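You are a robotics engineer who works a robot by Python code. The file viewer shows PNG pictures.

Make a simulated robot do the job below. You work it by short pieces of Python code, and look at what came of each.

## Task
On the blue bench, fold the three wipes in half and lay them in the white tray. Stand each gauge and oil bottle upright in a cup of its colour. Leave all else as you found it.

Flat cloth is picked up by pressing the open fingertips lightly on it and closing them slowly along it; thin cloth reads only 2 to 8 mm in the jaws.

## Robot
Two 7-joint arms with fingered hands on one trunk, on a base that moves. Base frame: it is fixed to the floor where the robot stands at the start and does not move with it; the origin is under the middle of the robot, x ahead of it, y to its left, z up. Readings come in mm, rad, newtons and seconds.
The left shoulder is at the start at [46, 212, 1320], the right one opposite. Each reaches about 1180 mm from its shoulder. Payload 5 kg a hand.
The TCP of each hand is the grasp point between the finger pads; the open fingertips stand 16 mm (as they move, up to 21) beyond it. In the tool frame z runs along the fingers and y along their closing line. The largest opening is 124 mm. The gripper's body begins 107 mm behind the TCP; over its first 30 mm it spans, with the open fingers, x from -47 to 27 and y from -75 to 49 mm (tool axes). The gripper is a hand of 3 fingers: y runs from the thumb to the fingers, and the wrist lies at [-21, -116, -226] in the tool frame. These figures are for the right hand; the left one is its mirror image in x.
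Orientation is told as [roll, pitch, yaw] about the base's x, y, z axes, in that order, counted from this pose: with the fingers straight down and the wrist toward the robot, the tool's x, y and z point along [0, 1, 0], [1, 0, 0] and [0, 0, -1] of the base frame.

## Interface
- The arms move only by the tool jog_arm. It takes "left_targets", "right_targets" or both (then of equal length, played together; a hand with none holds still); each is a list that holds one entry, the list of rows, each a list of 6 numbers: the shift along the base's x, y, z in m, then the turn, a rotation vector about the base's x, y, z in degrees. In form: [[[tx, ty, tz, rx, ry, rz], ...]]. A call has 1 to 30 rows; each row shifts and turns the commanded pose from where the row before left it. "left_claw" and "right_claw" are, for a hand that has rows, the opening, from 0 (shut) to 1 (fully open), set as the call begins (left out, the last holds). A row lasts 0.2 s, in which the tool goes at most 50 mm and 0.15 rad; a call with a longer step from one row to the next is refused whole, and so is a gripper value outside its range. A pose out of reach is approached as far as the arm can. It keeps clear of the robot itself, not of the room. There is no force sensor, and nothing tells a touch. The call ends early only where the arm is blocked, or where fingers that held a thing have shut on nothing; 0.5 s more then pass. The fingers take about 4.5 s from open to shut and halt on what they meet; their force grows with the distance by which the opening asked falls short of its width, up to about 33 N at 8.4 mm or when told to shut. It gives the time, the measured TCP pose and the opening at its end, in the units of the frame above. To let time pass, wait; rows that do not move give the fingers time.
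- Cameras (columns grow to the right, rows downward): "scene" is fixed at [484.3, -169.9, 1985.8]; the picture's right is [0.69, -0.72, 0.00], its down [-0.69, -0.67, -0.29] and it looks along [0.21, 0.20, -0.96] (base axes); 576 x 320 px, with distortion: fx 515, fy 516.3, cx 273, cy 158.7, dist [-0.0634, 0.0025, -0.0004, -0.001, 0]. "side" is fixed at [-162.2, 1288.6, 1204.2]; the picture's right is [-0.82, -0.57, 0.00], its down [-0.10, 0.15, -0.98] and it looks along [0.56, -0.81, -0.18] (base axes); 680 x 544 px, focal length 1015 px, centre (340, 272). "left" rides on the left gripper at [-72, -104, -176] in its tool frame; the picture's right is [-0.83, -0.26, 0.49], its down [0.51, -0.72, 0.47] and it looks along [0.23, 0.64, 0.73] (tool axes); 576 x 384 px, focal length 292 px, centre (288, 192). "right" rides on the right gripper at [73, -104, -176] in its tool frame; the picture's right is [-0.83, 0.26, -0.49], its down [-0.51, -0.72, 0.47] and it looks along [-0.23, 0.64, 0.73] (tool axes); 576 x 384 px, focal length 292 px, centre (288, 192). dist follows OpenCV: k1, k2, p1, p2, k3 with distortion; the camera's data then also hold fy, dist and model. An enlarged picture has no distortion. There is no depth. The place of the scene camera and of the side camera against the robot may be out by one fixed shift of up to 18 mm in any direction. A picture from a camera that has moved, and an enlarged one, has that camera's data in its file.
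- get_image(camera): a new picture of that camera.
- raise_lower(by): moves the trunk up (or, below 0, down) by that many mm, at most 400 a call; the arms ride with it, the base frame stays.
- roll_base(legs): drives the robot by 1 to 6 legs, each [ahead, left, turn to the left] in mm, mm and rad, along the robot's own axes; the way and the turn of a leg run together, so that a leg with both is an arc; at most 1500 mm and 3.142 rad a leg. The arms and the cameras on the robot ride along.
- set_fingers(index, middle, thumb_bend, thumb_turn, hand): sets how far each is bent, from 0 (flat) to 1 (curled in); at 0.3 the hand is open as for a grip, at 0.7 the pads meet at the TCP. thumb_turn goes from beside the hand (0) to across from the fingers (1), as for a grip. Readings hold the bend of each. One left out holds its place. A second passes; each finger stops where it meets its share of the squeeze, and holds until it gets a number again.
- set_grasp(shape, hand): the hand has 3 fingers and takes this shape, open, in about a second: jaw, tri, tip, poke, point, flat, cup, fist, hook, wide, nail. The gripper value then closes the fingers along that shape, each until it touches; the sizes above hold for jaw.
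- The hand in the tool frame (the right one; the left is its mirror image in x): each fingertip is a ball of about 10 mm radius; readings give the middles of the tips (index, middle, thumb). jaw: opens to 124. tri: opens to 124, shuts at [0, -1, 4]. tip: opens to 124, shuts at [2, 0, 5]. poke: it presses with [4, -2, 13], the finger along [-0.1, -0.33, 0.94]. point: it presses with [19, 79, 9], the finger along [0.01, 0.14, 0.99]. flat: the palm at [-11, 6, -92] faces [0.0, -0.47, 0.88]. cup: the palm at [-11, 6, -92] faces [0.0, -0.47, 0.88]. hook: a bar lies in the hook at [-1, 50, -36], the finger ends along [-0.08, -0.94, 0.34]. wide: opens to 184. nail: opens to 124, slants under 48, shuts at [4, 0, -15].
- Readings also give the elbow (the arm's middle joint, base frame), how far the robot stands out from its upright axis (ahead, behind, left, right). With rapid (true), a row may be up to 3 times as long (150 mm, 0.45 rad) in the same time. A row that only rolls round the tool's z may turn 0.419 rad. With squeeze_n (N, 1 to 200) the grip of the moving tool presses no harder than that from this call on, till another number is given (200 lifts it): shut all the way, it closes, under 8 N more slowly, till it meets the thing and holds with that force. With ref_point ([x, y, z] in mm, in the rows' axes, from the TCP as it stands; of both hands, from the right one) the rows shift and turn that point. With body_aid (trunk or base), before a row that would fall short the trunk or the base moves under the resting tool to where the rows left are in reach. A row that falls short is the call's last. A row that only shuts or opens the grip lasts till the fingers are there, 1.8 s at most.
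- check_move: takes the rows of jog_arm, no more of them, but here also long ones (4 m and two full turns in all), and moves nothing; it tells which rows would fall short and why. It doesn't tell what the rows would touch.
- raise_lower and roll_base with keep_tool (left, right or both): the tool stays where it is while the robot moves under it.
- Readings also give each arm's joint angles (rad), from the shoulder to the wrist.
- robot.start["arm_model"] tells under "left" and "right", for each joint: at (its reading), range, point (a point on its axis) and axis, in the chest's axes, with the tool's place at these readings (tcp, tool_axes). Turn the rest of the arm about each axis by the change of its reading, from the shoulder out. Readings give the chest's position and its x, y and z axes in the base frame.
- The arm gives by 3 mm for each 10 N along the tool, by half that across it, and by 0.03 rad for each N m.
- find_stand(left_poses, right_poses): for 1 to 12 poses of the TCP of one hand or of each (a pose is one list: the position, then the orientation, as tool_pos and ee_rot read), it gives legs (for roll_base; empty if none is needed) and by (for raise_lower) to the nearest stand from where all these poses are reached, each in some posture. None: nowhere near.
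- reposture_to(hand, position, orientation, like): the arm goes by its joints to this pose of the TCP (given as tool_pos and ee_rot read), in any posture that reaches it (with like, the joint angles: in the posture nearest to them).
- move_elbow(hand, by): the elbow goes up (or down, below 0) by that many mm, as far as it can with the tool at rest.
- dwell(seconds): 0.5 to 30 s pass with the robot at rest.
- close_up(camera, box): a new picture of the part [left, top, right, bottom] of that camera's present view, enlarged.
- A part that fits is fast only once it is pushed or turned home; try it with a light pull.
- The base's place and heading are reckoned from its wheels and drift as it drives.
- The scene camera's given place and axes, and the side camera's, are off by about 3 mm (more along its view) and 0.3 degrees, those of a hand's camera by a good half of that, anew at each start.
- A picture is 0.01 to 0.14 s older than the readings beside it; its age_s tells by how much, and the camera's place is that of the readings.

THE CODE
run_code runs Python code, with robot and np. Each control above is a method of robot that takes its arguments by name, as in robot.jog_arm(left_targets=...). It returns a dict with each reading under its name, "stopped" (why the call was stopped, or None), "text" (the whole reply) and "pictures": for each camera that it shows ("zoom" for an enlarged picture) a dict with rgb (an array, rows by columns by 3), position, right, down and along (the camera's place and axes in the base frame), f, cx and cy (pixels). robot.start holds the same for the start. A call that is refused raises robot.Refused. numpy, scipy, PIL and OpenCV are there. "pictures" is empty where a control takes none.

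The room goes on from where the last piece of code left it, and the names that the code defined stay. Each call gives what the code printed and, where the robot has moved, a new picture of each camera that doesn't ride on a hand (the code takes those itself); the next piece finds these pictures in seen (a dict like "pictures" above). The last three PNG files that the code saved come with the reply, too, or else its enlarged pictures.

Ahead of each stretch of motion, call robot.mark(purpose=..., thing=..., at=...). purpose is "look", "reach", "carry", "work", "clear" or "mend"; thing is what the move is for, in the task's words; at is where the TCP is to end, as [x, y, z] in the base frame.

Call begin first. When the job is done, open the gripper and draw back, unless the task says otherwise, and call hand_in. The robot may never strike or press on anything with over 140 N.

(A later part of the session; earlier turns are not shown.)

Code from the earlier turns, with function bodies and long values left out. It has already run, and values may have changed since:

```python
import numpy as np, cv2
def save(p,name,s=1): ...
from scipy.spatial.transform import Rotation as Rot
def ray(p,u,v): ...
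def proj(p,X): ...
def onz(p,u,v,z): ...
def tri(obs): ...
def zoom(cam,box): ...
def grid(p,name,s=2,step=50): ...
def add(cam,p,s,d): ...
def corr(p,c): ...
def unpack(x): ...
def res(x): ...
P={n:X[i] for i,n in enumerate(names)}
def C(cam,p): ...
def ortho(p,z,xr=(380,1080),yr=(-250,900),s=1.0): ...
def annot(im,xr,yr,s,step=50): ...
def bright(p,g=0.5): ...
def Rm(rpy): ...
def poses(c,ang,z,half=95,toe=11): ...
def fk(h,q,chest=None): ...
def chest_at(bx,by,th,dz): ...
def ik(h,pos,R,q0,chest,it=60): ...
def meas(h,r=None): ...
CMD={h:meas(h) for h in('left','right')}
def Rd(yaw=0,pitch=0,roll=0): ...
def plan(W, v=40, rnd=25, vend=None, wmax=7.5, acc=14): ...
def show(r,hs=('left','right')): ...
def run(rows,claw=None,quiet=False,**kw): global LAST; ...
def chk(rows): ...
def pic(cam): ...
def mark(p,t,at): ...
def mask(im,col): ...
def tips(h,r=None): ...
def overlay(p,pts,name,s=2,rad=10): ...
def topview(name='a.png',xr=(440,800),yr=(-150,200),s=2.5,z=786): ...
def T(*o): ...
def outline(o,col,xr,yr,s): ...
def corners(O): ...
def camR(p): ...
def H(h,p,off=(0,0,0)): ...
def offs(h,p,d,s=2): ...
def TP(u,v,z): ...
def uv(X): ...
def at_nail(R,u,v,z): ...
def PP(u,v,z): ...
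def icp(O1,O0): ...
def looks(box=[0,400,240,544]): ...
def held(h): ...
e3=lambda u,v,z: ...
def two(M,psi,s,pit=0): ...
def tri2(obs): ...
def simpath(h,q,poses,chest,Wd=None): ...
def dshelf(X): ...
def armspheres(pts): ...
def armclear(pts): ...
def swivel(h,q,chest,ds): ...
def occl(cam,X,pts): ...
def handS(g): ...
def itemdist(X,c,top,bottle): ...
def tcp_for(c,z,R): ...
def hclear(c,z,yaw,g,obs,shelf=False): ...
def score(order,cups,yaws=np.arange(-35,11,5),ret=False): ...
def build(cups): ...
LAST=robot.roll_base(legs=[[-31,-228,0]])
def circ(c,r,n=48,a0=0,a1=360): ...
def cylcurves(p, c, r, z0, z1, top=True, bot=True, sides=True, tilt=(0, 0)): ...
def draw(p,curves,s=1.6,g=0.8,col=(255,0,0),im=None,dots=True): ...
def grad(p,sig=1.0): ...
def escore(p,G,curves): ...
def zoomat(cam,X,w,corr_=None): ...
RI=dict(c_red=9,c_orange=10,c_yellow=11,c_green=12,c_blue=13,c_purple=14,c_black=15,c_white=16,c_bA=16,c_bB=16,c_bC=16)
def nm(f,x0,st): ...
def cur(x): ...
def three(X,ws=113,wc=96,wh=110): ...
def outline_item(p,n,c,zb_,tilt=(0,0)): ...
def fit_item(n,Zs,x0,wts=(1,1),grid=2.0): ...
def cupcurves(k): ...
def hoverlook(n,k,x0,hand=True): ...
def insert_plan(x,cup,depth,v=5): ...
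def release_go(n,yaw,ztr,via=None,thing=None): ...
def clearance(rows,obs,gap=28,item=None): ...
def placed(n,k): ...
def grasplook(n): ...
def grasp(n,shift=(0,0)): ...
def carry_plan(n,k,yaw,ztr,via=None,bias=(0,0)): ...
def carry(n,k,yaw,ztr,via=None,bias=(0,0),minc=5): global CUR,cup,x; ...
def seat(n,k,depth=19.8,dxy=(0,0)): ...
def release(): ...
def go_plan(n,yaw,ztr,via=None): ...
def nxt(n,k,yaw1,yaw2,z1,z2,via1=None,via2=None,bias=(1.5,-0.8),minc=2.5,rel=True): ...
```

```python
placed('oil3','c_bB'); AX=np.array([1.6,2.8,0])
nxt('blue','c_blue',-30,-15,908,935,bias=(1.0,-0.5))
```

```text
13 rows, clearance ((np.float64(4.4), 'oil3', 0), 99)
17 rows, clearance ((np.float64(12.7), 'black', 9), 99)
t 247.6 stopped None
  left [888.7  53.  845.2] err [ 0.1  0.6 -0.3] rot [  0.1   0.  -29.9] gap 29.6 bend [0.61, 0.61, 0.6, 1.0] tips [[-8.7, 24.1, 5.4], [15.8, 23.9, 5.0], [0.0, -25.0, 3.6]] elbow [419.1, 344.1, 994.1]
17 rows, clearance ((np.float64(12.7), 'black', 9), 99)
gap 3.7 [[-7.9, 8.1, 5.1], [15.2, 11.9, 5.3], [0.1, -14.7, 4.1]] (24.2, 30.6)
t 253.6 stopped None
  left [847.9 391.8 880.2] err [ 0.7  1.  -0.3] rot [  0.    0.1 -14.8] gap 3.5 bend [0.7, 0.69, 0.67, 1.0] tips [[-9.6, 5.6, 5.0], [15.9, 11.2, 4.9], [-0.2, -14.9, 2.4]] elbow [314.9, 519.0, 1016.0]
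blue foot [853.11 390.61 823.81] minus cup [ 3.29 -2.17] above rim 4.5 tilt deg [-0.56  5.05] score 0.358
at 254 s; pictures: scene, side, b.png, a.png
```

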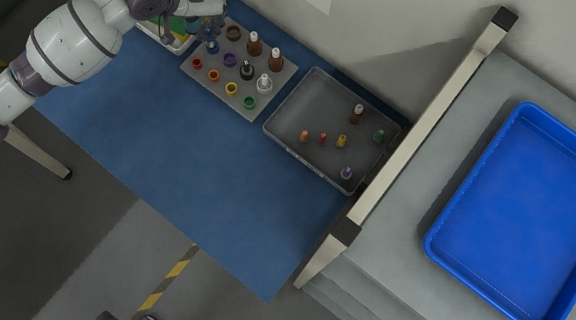

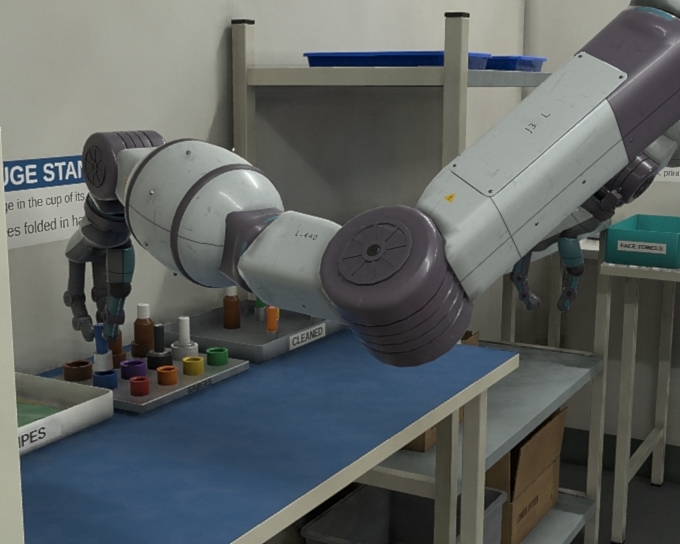

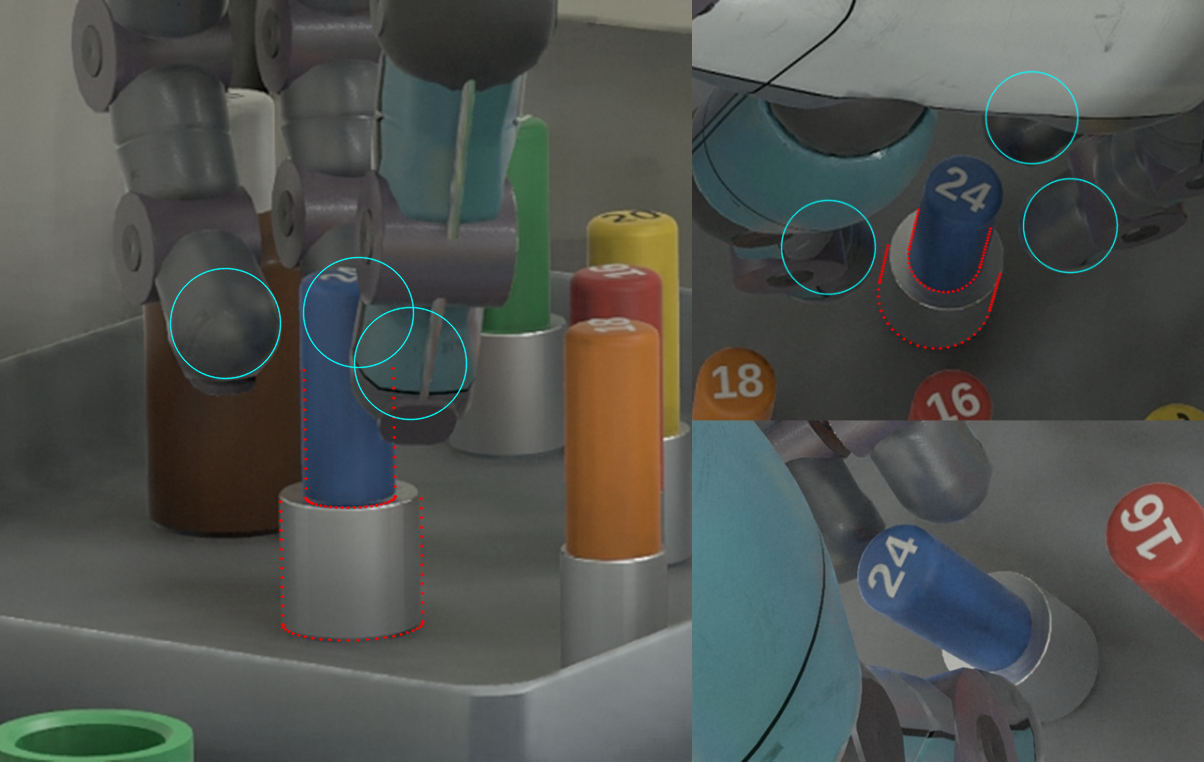

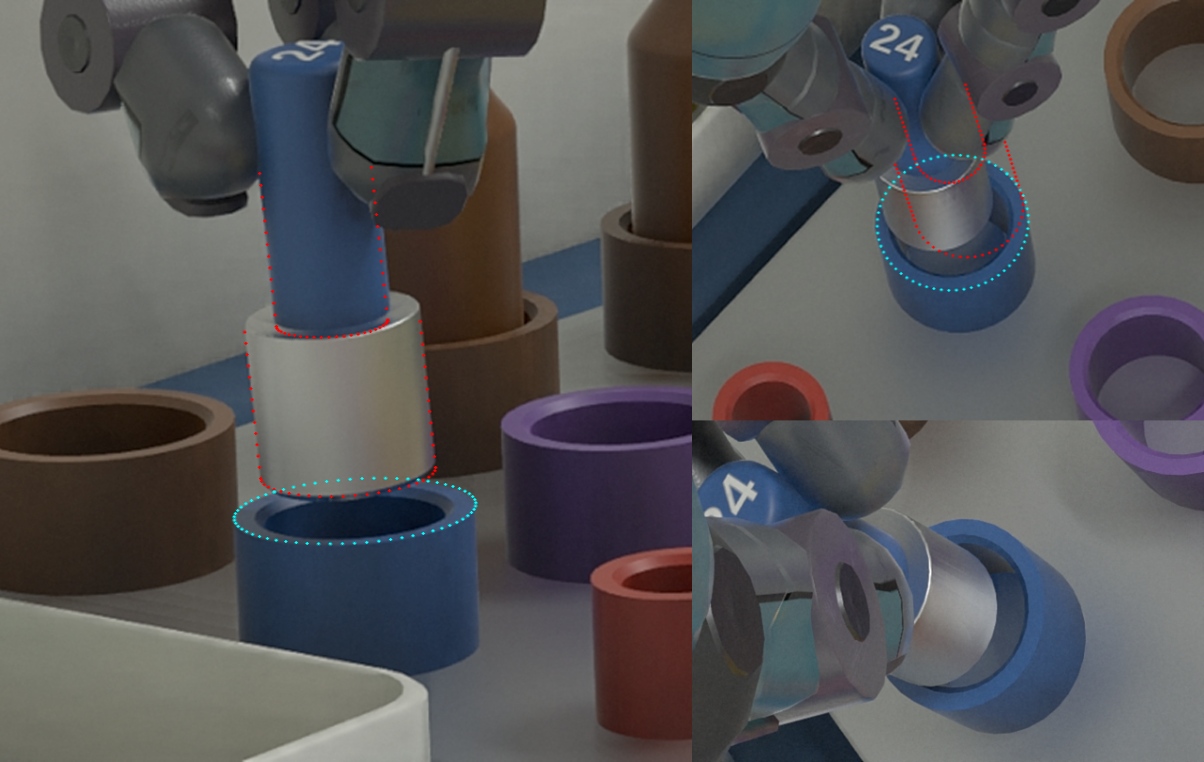

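```python
def fit_item(n,Zs,x0,wts=(1,1.3),grid=2.0):
    Gs=[grad(z,1.3) for z in Zs]; b=n.startswith('oil')
    def cur(z,x):
        o=outline_item(z,n,x[:2],x[2],x[3:5]/50)
        if b: return o[:3]
        if z['position'][2]>1500:   # overhead: foot's top edge and the handle's top, not the hidden handle sides
            t=x[3:5]/50; d=z['position'][:2]-x[:2]; az=np.degrees(np.arctan2(d[1],d[0])); rf=RI['c_'+n]-1
            return o[:3]+[circ(np.r_[x[:2]+t*22.3,x[2]+22.3],rf-.2,20,az-60,az+70),circ(np.r_[x[:2]+t*59.5,x[2]+59.5],7.4,20,az+90,az+270)]
        return o
    sc=lambda i,x: escore(Zs[i],Gs[i],cur(Zs[i],x))
    f=lambda x:-sum(w*sc(i,x) for i,w in enumerate(wts))
    d=x0[:2]-Zs[0]['position'][:2]; al=d/np.linalg.norm(d); lt=np.array([al[1],-al[0]])
    mk=lambda a,b_,c,ta,tl: np.r_[x0[:2]+al*a+lt*b_,x0[2]+c,al*ta+lt*tl]
    st=sorted([(-sc(0,mk(0,b_,c,0,tl)),b_,c,tl) for b_ in np.arange(-5,5.1,.5) for c in(-1,0,1) for tl in(-3,-1.5,0,1.5,3)])[0]
    s=nm(lambda y:-sc(0,mk(0,y[0],y[1],0,y[2])),st[1:],[.3,.3,.5]).x
    sl=(Zs[0]['position'][2]-x0[2])/np.linalg.norm(d)
    st=sorted([mk(a,s[0],s[1]-a*sl,ta,s[2]) for a in np.arange(-6,6.1,.6) for ta in np.arange(-4,4.1,1)],key=lambda y:-sc(1,y))
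    so=min((nm(f,s_,[.3,.3,.3,.4,.4]) for s_ in st[:2]),key=lambda s:s.fun)
    return so.x,-so.fun,[cur(z,so.x) for z in Zs]
x,cup=hoverlook('blue','c_blue',np.r_[P['c_blue'][:2],824.5,0,0])
```

```text
blue foot [848.25 394.79 824.97] minus cup [-1.56  2.01] above rim 5.7 tilt deg [2.65 2.52] score 0.43
at 254 s; pictures: a.png
```

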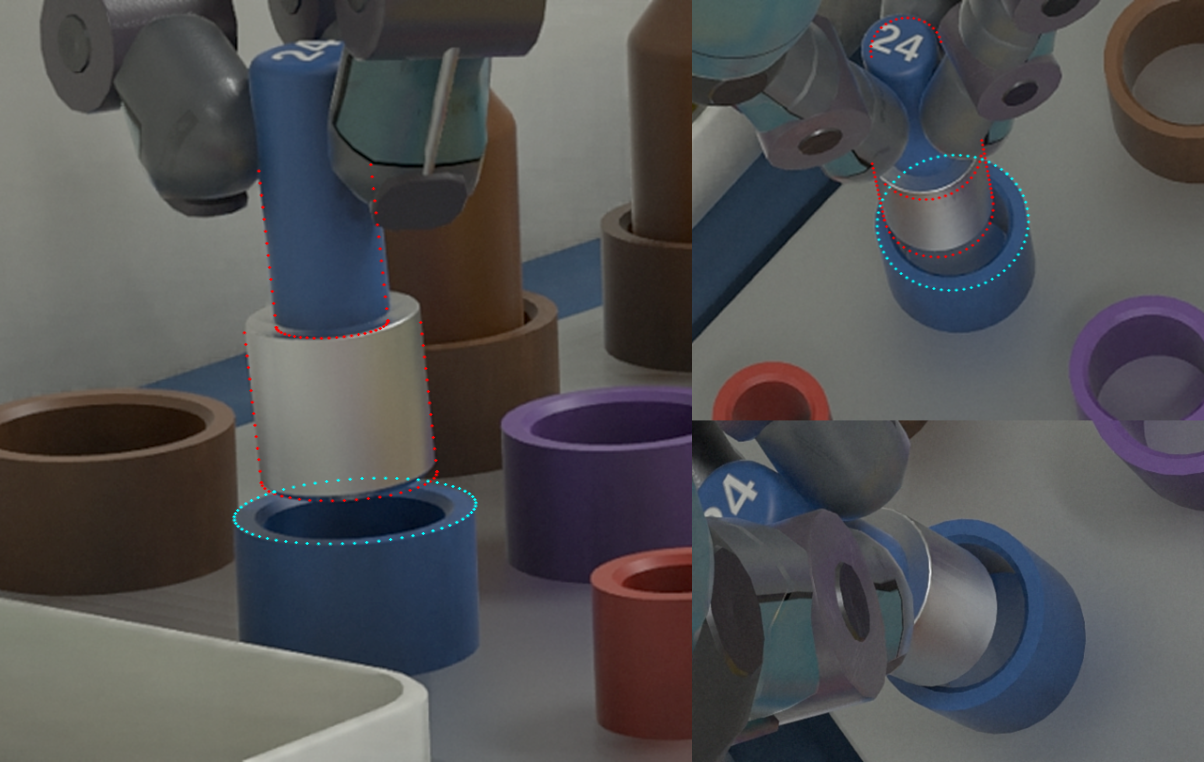

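```python
def model(p,n,x,over=False,hf=22.5):
    Rt=Rot.from_rotvec([-x[4]/50,x[3]/50,0]).as_matrix(); c=np.array(x[:3]); lp={'position':Rt.T@(p['position']-c)}
    az=np.degrees(np.arctan2(lp['position'][1],lp['position'][0])); top=p['position'][2]>1500
    if n.startswith('oil'):
        o=cylcurves(lp,(0,0),14.7,2.5,47,False,False,True)+[circ((0,0,1.6 if top else .3),14.3 if top else 13.0,24,az-80,az+80)]+[circ((0,0,58),9,12,az-35,az+35)]
    else:
        rf=RI['c_'+n]-1.05
        o=cylcurves(lp,(0,0),rf,1,hf-1,False,False,True)+[circ((0,0,.5 if top else .2),rf-(.1 if top else .4),24,az-80,az+80)]
        o+=[circ((0,0,hf-.3),rf-.25,16,az-50,az+60),circ((0,0,59.5),7.4,20,az+90,az+270)] if top else cylcurves(lp,(0,0),7.6,hf+.2,45,False,True,True)
    return [cv@Rt.T+c for cv in o]
def fit_item(n,Zs,x0,wts=(1,1.3)):
    Gs=[grad(z,1.3) for z in Zs]
    sc=lambda i,x: escore(Zs[i],Gs[i],model(Zs[i],n,x))
    f=lambda x:-sum(w*sc(i,x) for i,w in enumerate(wts))
    d=x0[:2]-Zs[0]['position'][:2]; al=d/np.linalg.norm(d); lt=np.array([al[1],-al[0]])
    mk=lambda a,b_,c,ta,tl: np.r_[x0[:2]+al*a+lt*b_,x0[2]+c,al*ta+lt*tl]
    st=sorted([(-sc(0,mk(0,b_,c,0,tl)),b_,c,tl) for b_ in np.arange(-5,5.1,.5) for c in(-1,0,1) for tl in(-3,-1.5,0,1.5,3)])[0]
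    s=nm(lambda y:-sc(0,mk(0,y[0],y[1],0,y[2])),st[1:],[.3,.3,.5]).x
    sl=(Zs[0]['position'][2]-x0[2])/np.linalg.norm(d)
    st=sorted([mk(a,s[0],s[1]-a*sl,ta,s[2]) for a in np.arange(-6,6.1,.6) for ta in np.arange(-4,4.1,1)],key=lambda y:-sc(1,y))
    so=min((nm(f,s_,[.3,.3,.3,.4,.4]) for s_ in st[:3]),key=lambda s:s.fun)
    return so.x,-so.fun,[model(z,n,so.x) for z in Zs]
x,cup=hoverlook('blue','c_blue',np.r_[P['c_blue'][:2],824.5,0,0])
```

```text
blue foot [848.43 394.69 826.22] minus cup [-1.38  1.91] above rim 6.9 tilt deg [1.09 3.91] score 0.519
at 254 s; pictures: a.png
```

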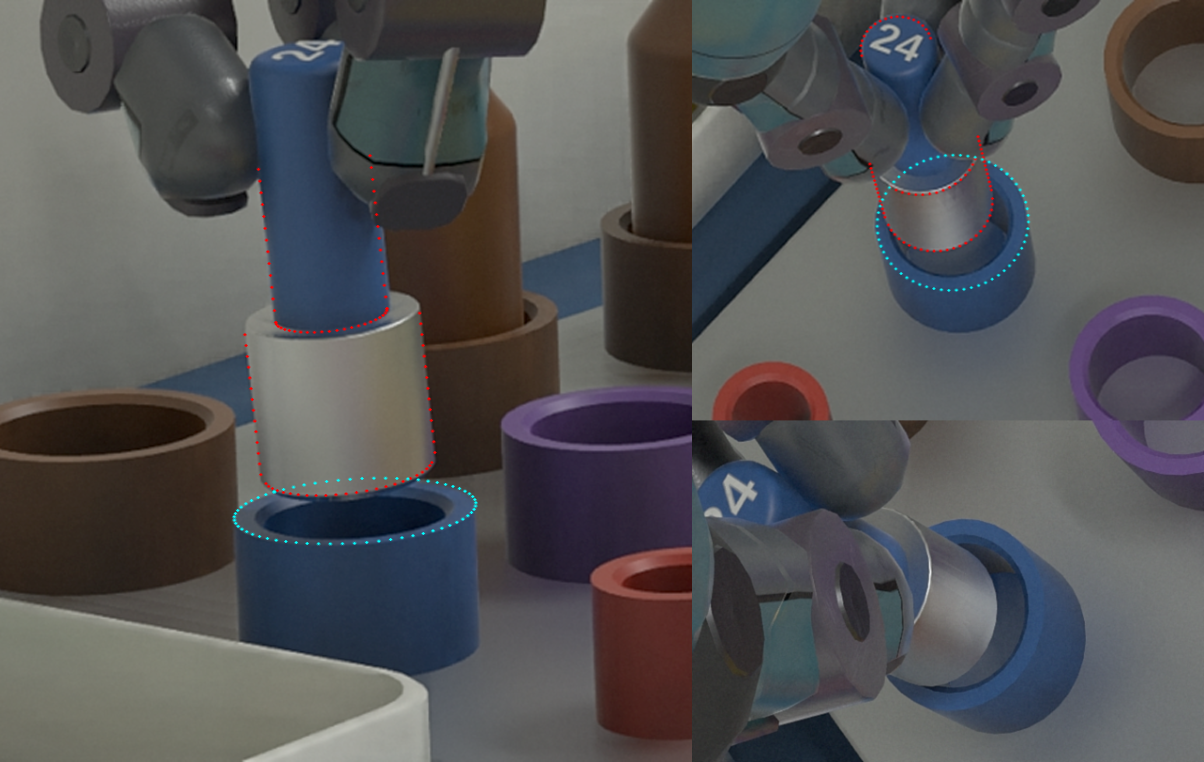

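```python
seat('blue','c_blue',19.8)
```

```text
t 255.9 stopped None
  left [847.5 386.4 853.6] err [-0.1  1.1  0.1] rot [  4.   -0.2 -15.2] gap 3.5 bend [0.71, 0.69, 0.67, 1.0] tips [[-9.6, 5.6, 5.0], [15.9, 11.2, 4.9], [-0.2, -14.9, 2.4]] elbow [309.0, 513.1, 1006.0]
at 256 s; pictures: scene, side, a.png
```

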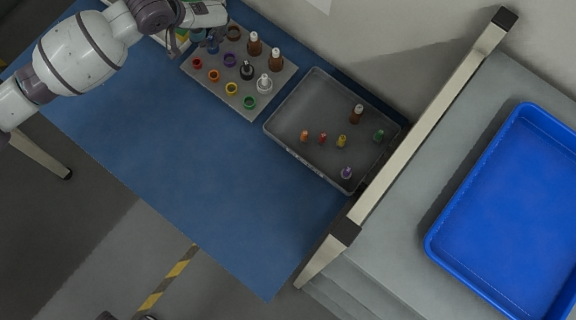

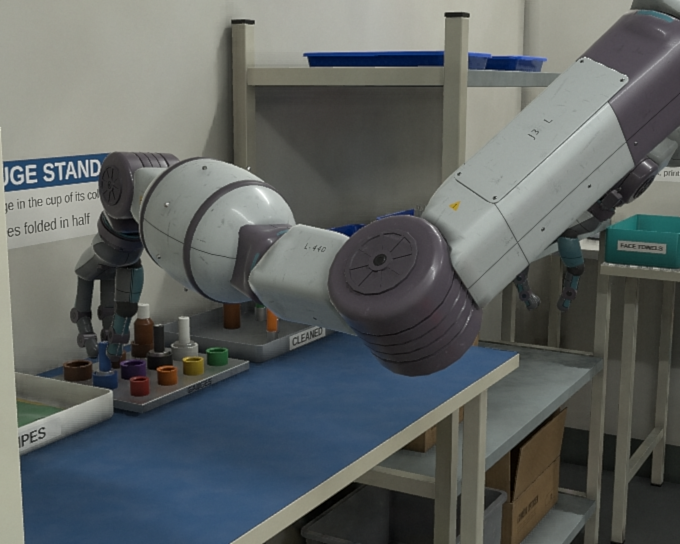

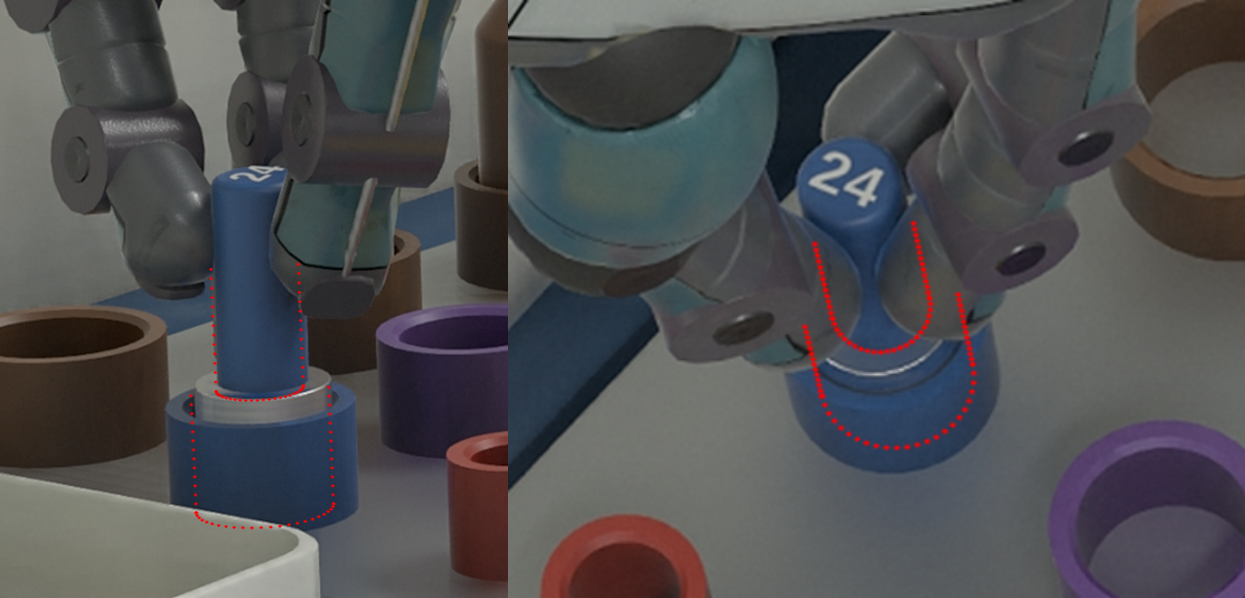

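```python
placed('blue','c_blue'); AX=np.array([2.6,2.6,0])
nxt('yellow','c_yellow',5,-12,903,926,bias=(1.2,-1.0))
```

```text
16 rows, clearance ((np.float64(5.1), 'yellow', 14), np.float64(79.1))
16 rows, clearance ((np.float64(13.7), 'red', 3), np.float64(79.1))
t 261.4 stopped None
  left [880.5 -16.1 845.2] err [ 0.3  0.8 -0.3] rot [0.2 0.1 5.1] gap 29.8 bend [0.61, 0.61, 0.6, 1.0] tips [[-8.9, 23.5, 4.9], [15.7, 23.6, 5.4], [-0.9, -25.4, 3.0]] elbow [417.1, 252.0, 972.0]
16 rows, clearance ((np.float64(13.7), 'red', 3), np.float64(79.1))
gap 6.4 [[-8.2, 13.6, 5.6], [14.9, 9.7, 4.5], [0.0, -14.0, 3.2]] (28.9, 28.0)
t 267.2 stopped None
  left [797.9 271.5 879.7] err [-0.2  0.7 -0.8] rot [  0.3   0.3 -11.9] gap 5.1 bend [0.67, 0.7, 0.68, 1.0] tips [[-9.3, 13.5, 4.8], [16.5, 10.0, 4.6], [1.1, -13.3, 2.8]] elbow [302.1, 490.1, 982.1]
yellow foot [799.68 273.59 824.77] minus cup [-0.71 -0.73] above rim 5.5 tilt deg [ 1.79 -0.69] score 0.56
at 267 s; pictures: scene, side, b.png, a.png
```

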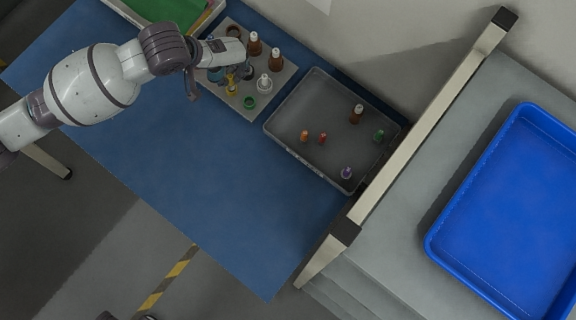

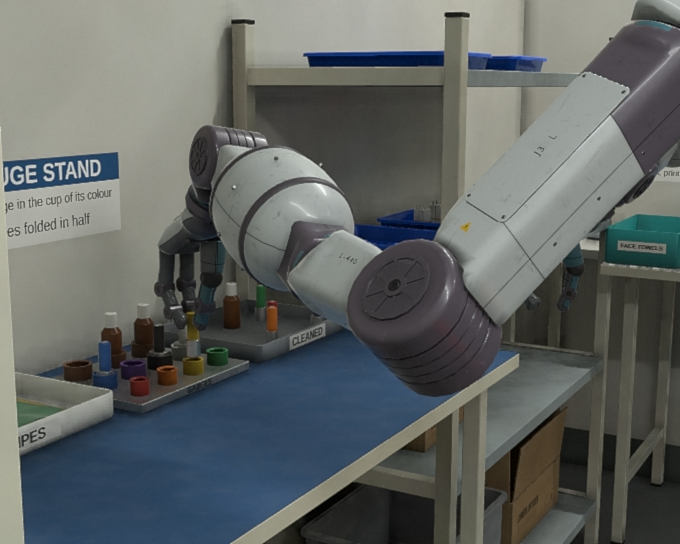

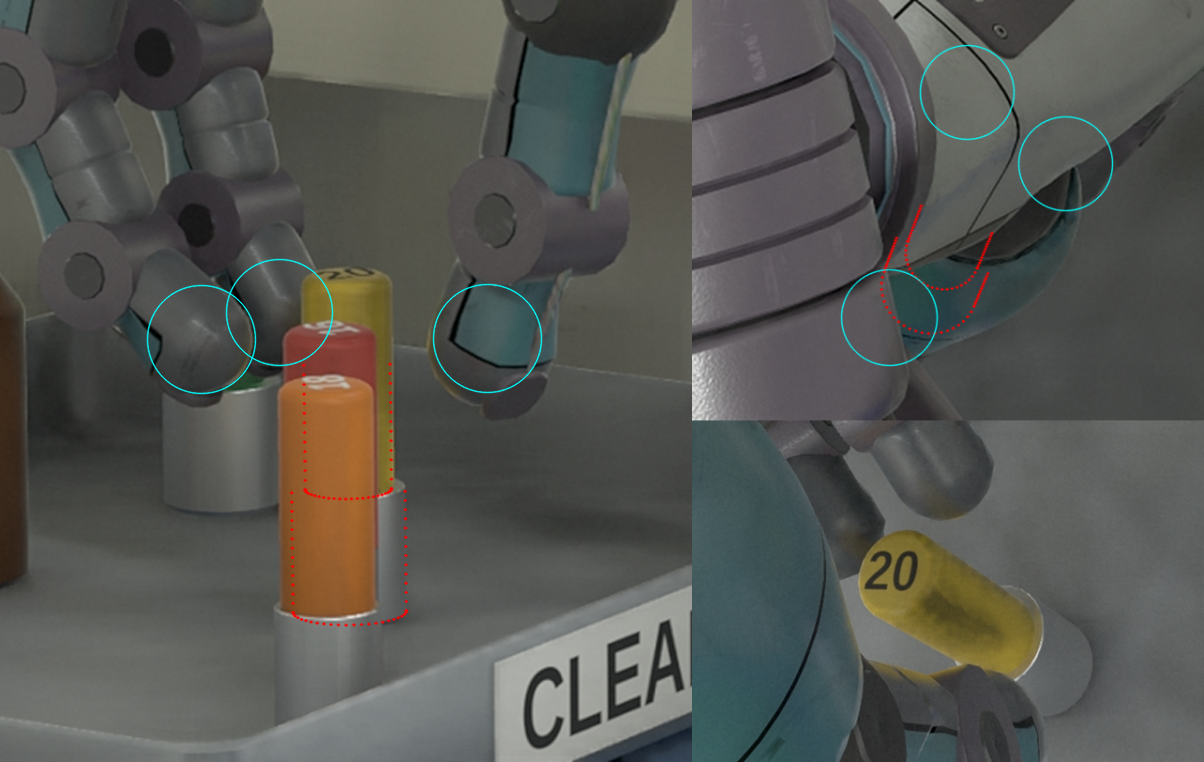

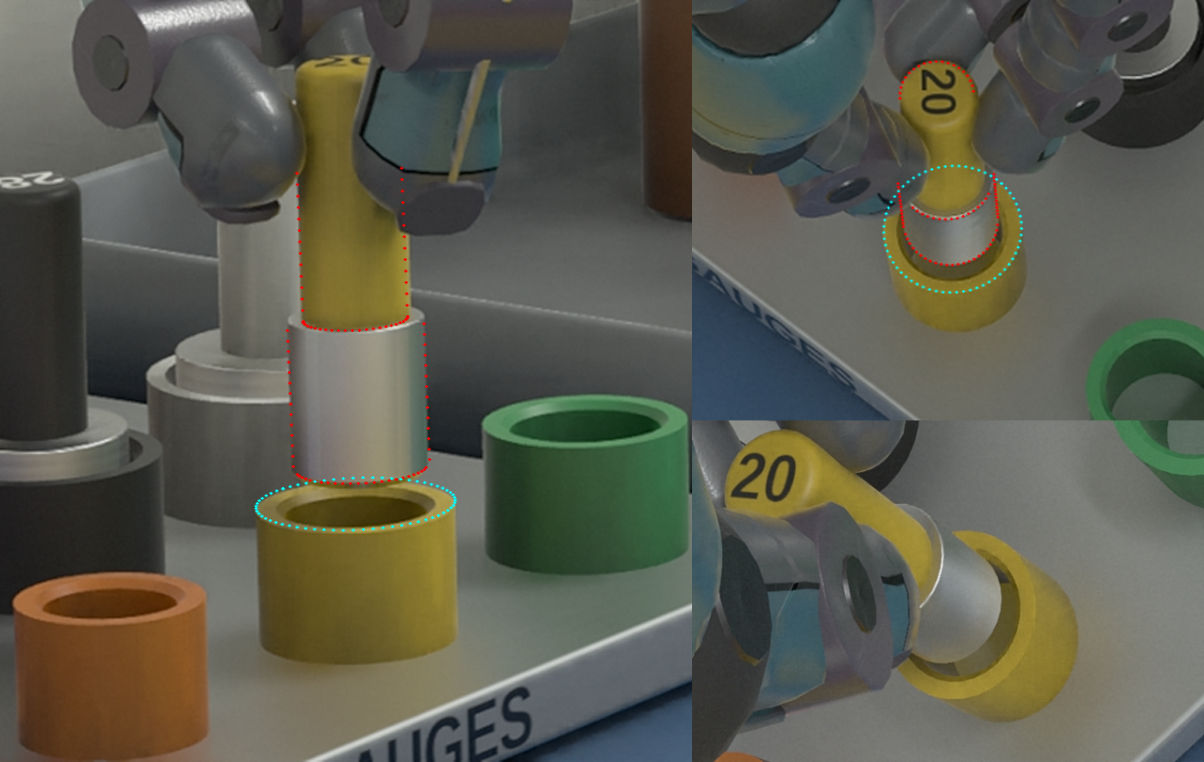

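```python
seat('yellow','c_yellow',19.9)
chest=(np.array(LAST['chest position']),np.array(LAST['chest axes']).T); qL=np.array(LAST['left_joint angles'])
palm=np.array([[a,b,c] for a in(-31,47) for b in(-75,0,56) for c in(-75,-107,-137,-160)]+[[-72+a,-104+b,-176+c] for a in(-20,20) for b in(-20,20) for c in(-20,20)],float)
for n,yw in (('green',5),('purple',0)):
    for z in (845.5,930):
        g=tcp_for(P[n][:2],z,Rd(yw)); (qq,pp),=simpath('left',qL,[(g,Rd(yw))],chest)
        X=palm@Rd(yw).T+g; print(n,z,'arm',round(armclear(pp)),'palm',dshelf(X[:24]).min().round(),'cam',dshelf(X[24:]).min().round(),X[24:].min(0).round(),qq.round(2),pp[3].round())
```

```text
t 269.5 stopped None
  left [797.4 273.1 854.6] err [ 0.3  0.9 -0.5] rot [ -0.3  -1.5 -11.9] gap 5.1 bend [0.67, 0.7, 0.68, 1.0] tips [[-9.3, 13.5, 4.8], [16.5, 10.0, 4.6], [1.1, -13.3, 2.8]] elbow [286.9, 489.0, 972.0]
green 845.5 arm 83 palm 14.0 cam 106.0 [ 835. -174. 1002.] [ 1.17 -0.15 -0.78  1.01  0.06 -1.24  0.73] [ 466.  178. 1029.]
green 930 arm 20 palm 14.0 cam 66.0 [ 835. -174. 1086.] [ 1.24 -0.14 -0.77  1.12  0.11 -1.39  0.72] [ 484.  188. 1053.]
purple 845.5 arm 59 palm 29.0 cam 61.0 [ 708. -169. 1002.] [ 0.97 -0.03 -0.83  1.47  0.04 -1.43  0.72] [397. 228. 953.]
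purple 930 arm 35 palm 103.0 cam 61.0 [ 708. -169. 1086.] [ 1.06 -0.03 -0.82  1.55  0.1  -1.57  0.72] [428. 233. 982.]
at 269 s; pictures: scene, side, a.png
```

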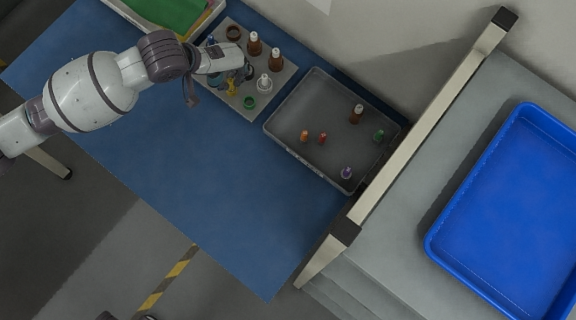

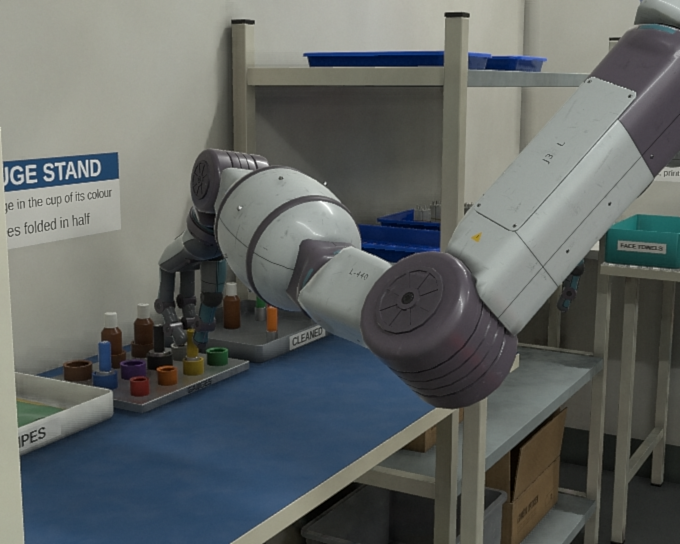

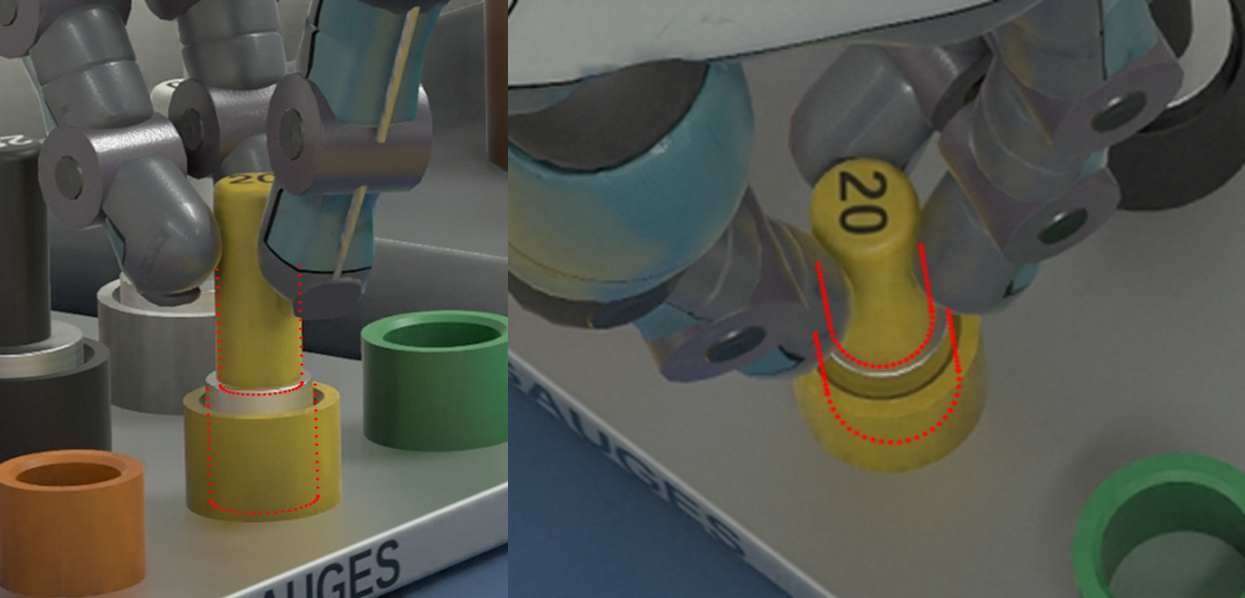

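```python
placed('yellow','c_yellow'); AX=np.array([2.5,3.2,0])
nxt('green','c_green',6,-15,900,903,bias=(1.5,-0.6))
```

```text
16 rows, clearance ((np.float64(4.5), 'green', 14), np.float64(18.0))
16 rows, clearance ((np.float64(11.6), 'oil2', 4), np.float64(17.9))
t 275.1 stopped None
  left [953.5 -71.5 846.1] err [0.5 0.9 0.6] rot [ 0.  -0.1  6. ] gap 27.5 bend [0.6, 0.61, 0.61, 1.0] tips [[-8.8, 24.7, 4.2], [15.6, 23.6, 5.5], [0.1, -25.8, 4.6]] elbow [501.0, 227.2, 1076.9]
16 rows, clearance ((np.float64(11.6), 'oil2', 4), np.float64(17.9))
gap 6.6 [[-8.8, 10.5, 5.0], [15.9, 11.1, 4.4], [-0.2, -14.7, 3.9]] (26.6, 30.4)
t 280.8 stopped None
  left [803.1 216.5 879.8] err [ 0.2  1.6 -0.7] rot [  0.1   0.  -14.7] gap 5.8 bend [0.69, 0.7, 0.68, 1.0] tips [[-8.7, 11.4, 5.4], [15.7, 11.0, 4.3], [-0.7, -14.0, 3.3]] elbow [352.9, 544.9, 1080.1]
green foot [805.81 219.24 825.62] minus cup [0.22 1.58] above rim 6.3 tilt deg [-0.88  0.61] score 0.462
at 281 s; pictures: scene, side, b.png, a.png
```

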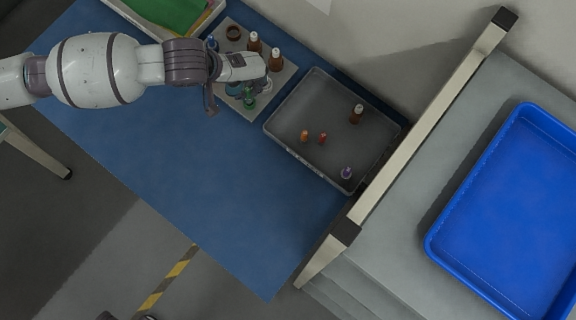

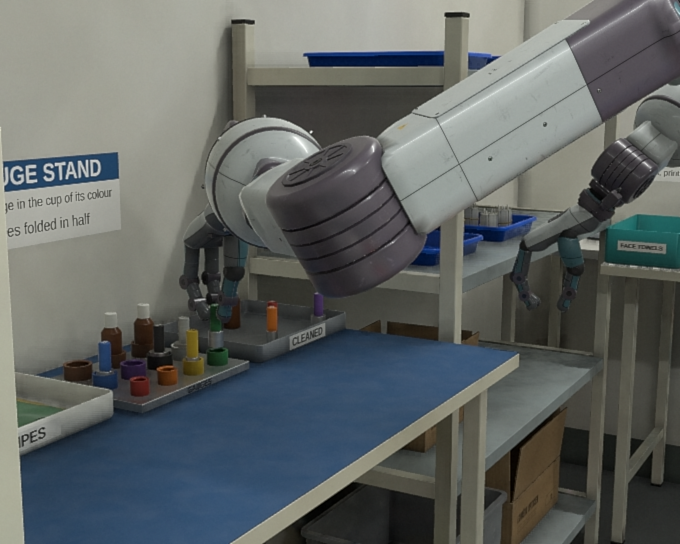

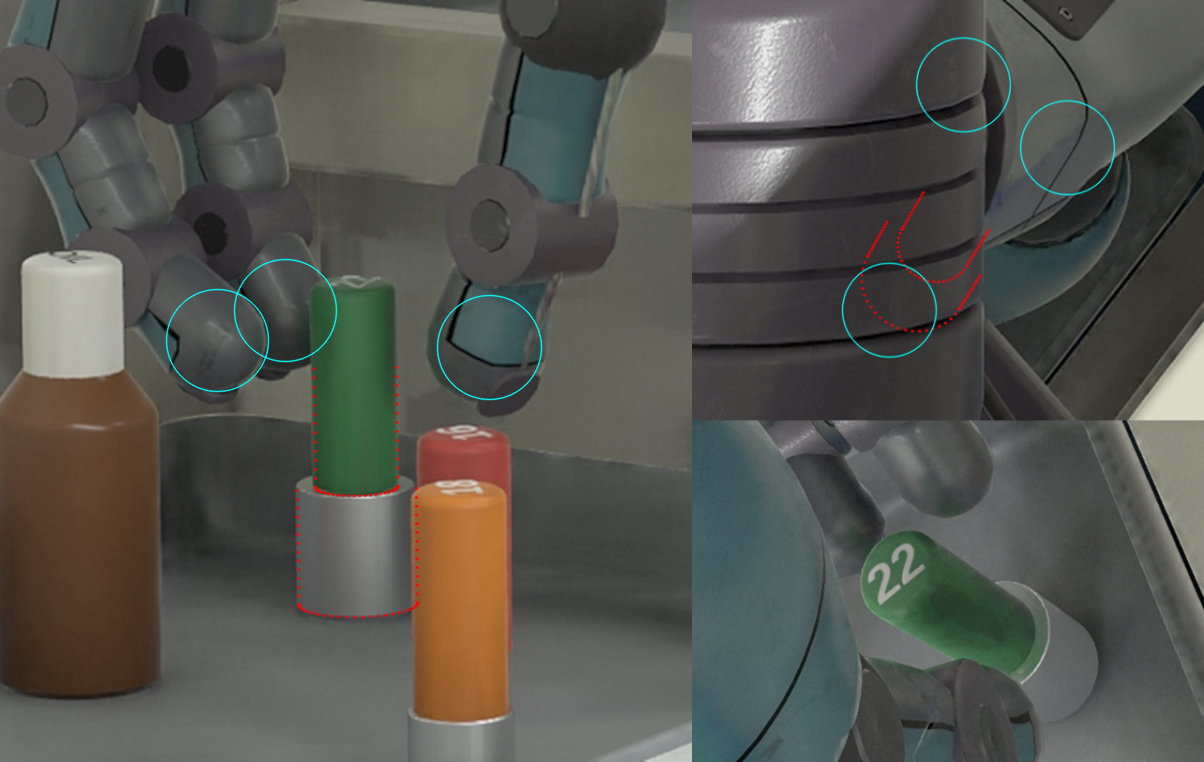

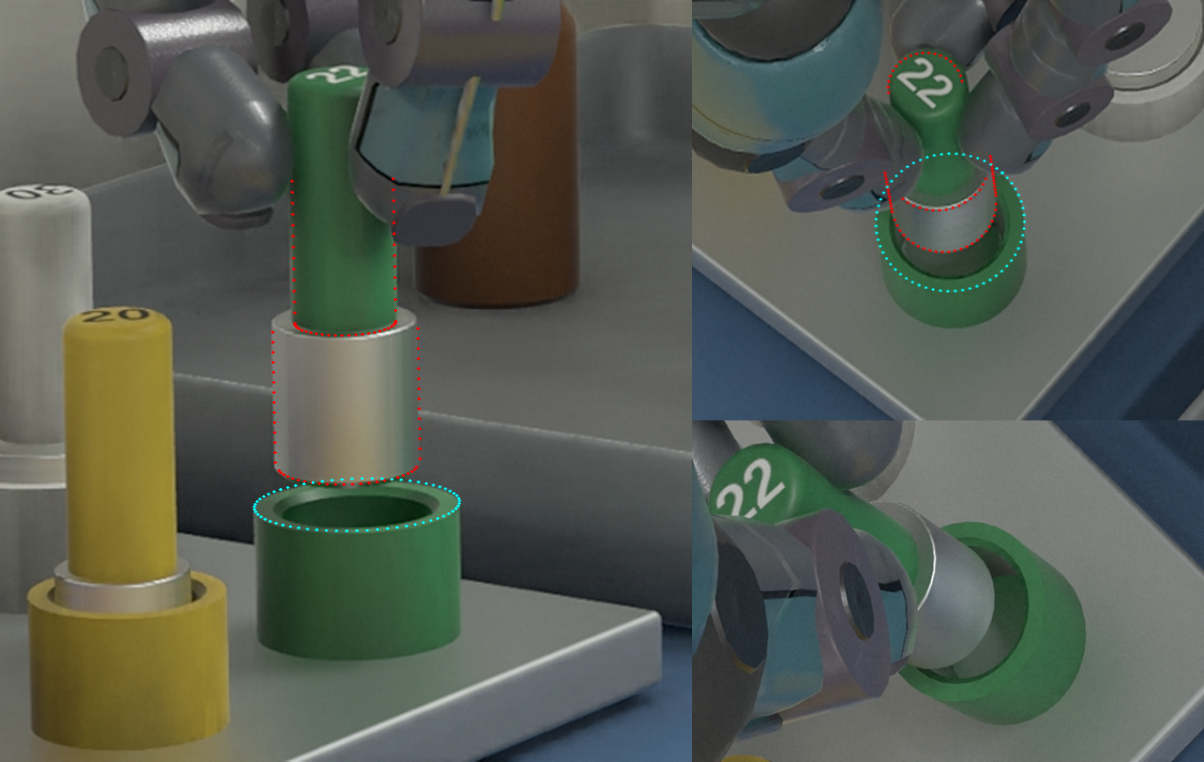

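```python
seat('green','c_green',19.9)
chest=(np.array(LAST['chest position']),np.array(LAST['chest axes']).T); qL=np.array(LAST['left_joint angles'])
for n,yw in (('purple',0),):
    for z in (845.5,900,930):
        g=tcp_for(P[n][:2],z,Rd(yw)); (qq,pp),=simpath('left',qL,[(g,Rd(yw))],chest)
        X=palm@Rd(yw).T+g; print(n,z,'arm',round(armclear(pp)),'palm',dshelf(X[:24]).min().round(),'cam',dshelf(X[24:]).min().round(),qq.round(2),pp[3].round())
```

```text
t 283.1 stopped None
  left [804.4 214.5 853.8] err [ 0.9  1.7 -0.5] rot [  0.4   1.1 -14.7] gap 5.8 bend [0.69, 0.7, 0.68, 1.0] tips [[-8.7, 11.4, 5.4], [15.7, 11.0, 4.3], [-0.7, -14.0, 3.3]] elbow [353.9, 537.0, 1071.0]
purple 845.5 arm 59 palm 29.0 cam 60.0 [ 1.2   0.12 -1.17  1.47  0.3  -1.38  1.01] [ 457.  302. 1024.]
purple 900 arm 51 palm 80.0 cam 60.0 [ 1.26  0.13 -1.16  1.52  0.35 -1.46  1.01] [ 473.  307. 1047.]
purple 930 arm 35 palm 103.0 cam 60.0 [ 1.29  0.13 -1.15  1.55  0.38 -1.5   1.01] [ 482.  309. 1061.]
at 283 s; pictures: scene, side, a.png
```

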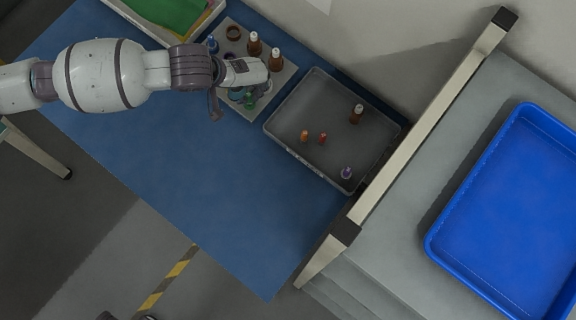

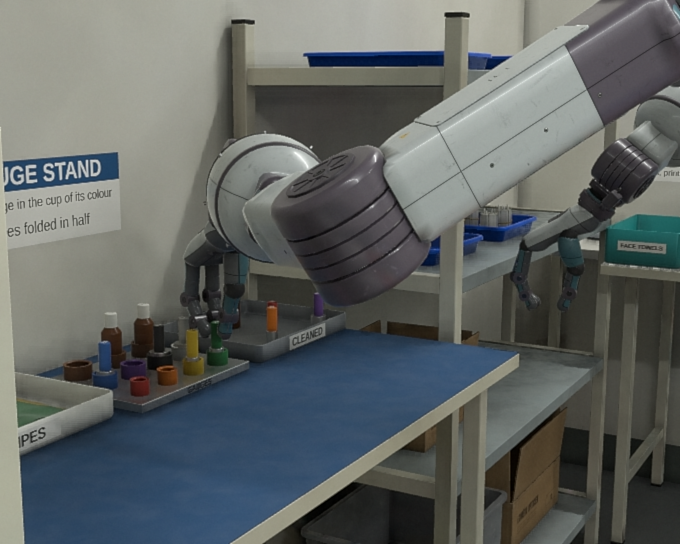

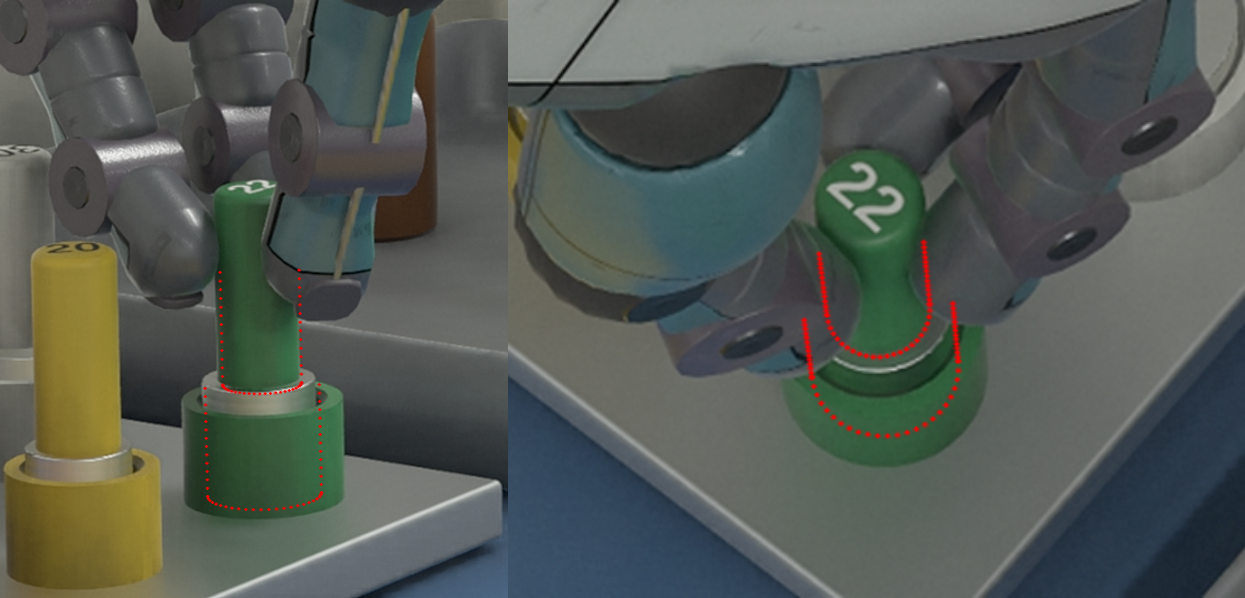

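```python
def nxt(n,k,yaw1,yaw2,z1,z2,via1=None,via2=None,bias=(1.5,-0.8),minc=2.5,rel=True):
    rows,g,cl=go_plan(n,yaw1,z1,via1); assert cl[0][0]>=minc and cl[1]>=5
    keep=CMD['left']; CMD['left']=(g,Rd(yaw1)); c2=carry_plan(n,k,yaw2,z2,via2,bias)[2]; CMD['left']=keep
    assert c2[0][0]>=5 and c2[1]>=5
    if rel:
        release(); rows['left'][0,2]-=0.001
    mark('reach','oil bottle' if n.startswith('oil') else n+' gauge',g)
    r=run(rows); e=meas('left')[0]-CMD['left'][0]
    grasplook(n)
    if np.abs(e[:2]).max()>2.2 or abs(e[2])>1.4 or r['left_finger_gap']<25: print('CHECK'); return
    carry(n,k,yaw2,z2,via2,bias)
placed('green','c_green'); AX=np.array([2.8,3.0,0])
nxt('purple','c_purple',0,-15,895,935,bias=(1.2,-1.2))
```

```text
13 rows, clearance ((np.float64(4.8), 'purple', 11), np.float64(19.9))
19 rows, clearance ((np.float64(8.8), 'black', 14), np.float64(20.7))
t 288.1 stopped None
  left [831.5 -76.  844.7] err [-0.1  1.2 -0.8] rot [0.1 0.1 0. ] gap 27.2 bend [0.61, 0.61, 0.61, 1.0] tips [[-9.7, 23.8, 4.3], [16.0, 24.3, 5.2], [0.1, -25.1, 4.4]] elbow [461.1, 304.0, 1027.9]
19 rows, clearance ((np.float64(8.8), 'black', 14), np.float64(20.7))
gap 3.8 [[-8.6, 12.5, 5.7], [15.5, 9.8, 4.3], [-0.2, -15.1, 4.5]] (28.9, 29.4)
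t 294.2 stopped None
  left [853. 334. 880.] err [ 0.6  1.4 -0.5] rot [  0.    0.  -14.8] gap 4.2 bend [0.68, 0.7, 0.68, 1.0] tips [[-7.8, 11.8, 6.2], [15.5, 9.8, 4.3], [-0.1, -14.1, 3.3]] elbow [341.9, 566.1, 1096.0]
purple foot [853.54 337.49 825.59] minus cup [-1.57  1.39] above rim 6.3 tilt deg [ 1.5  -0.27] score 0.511
at 294 s; pictures: scene, side, b.png, a.png
```

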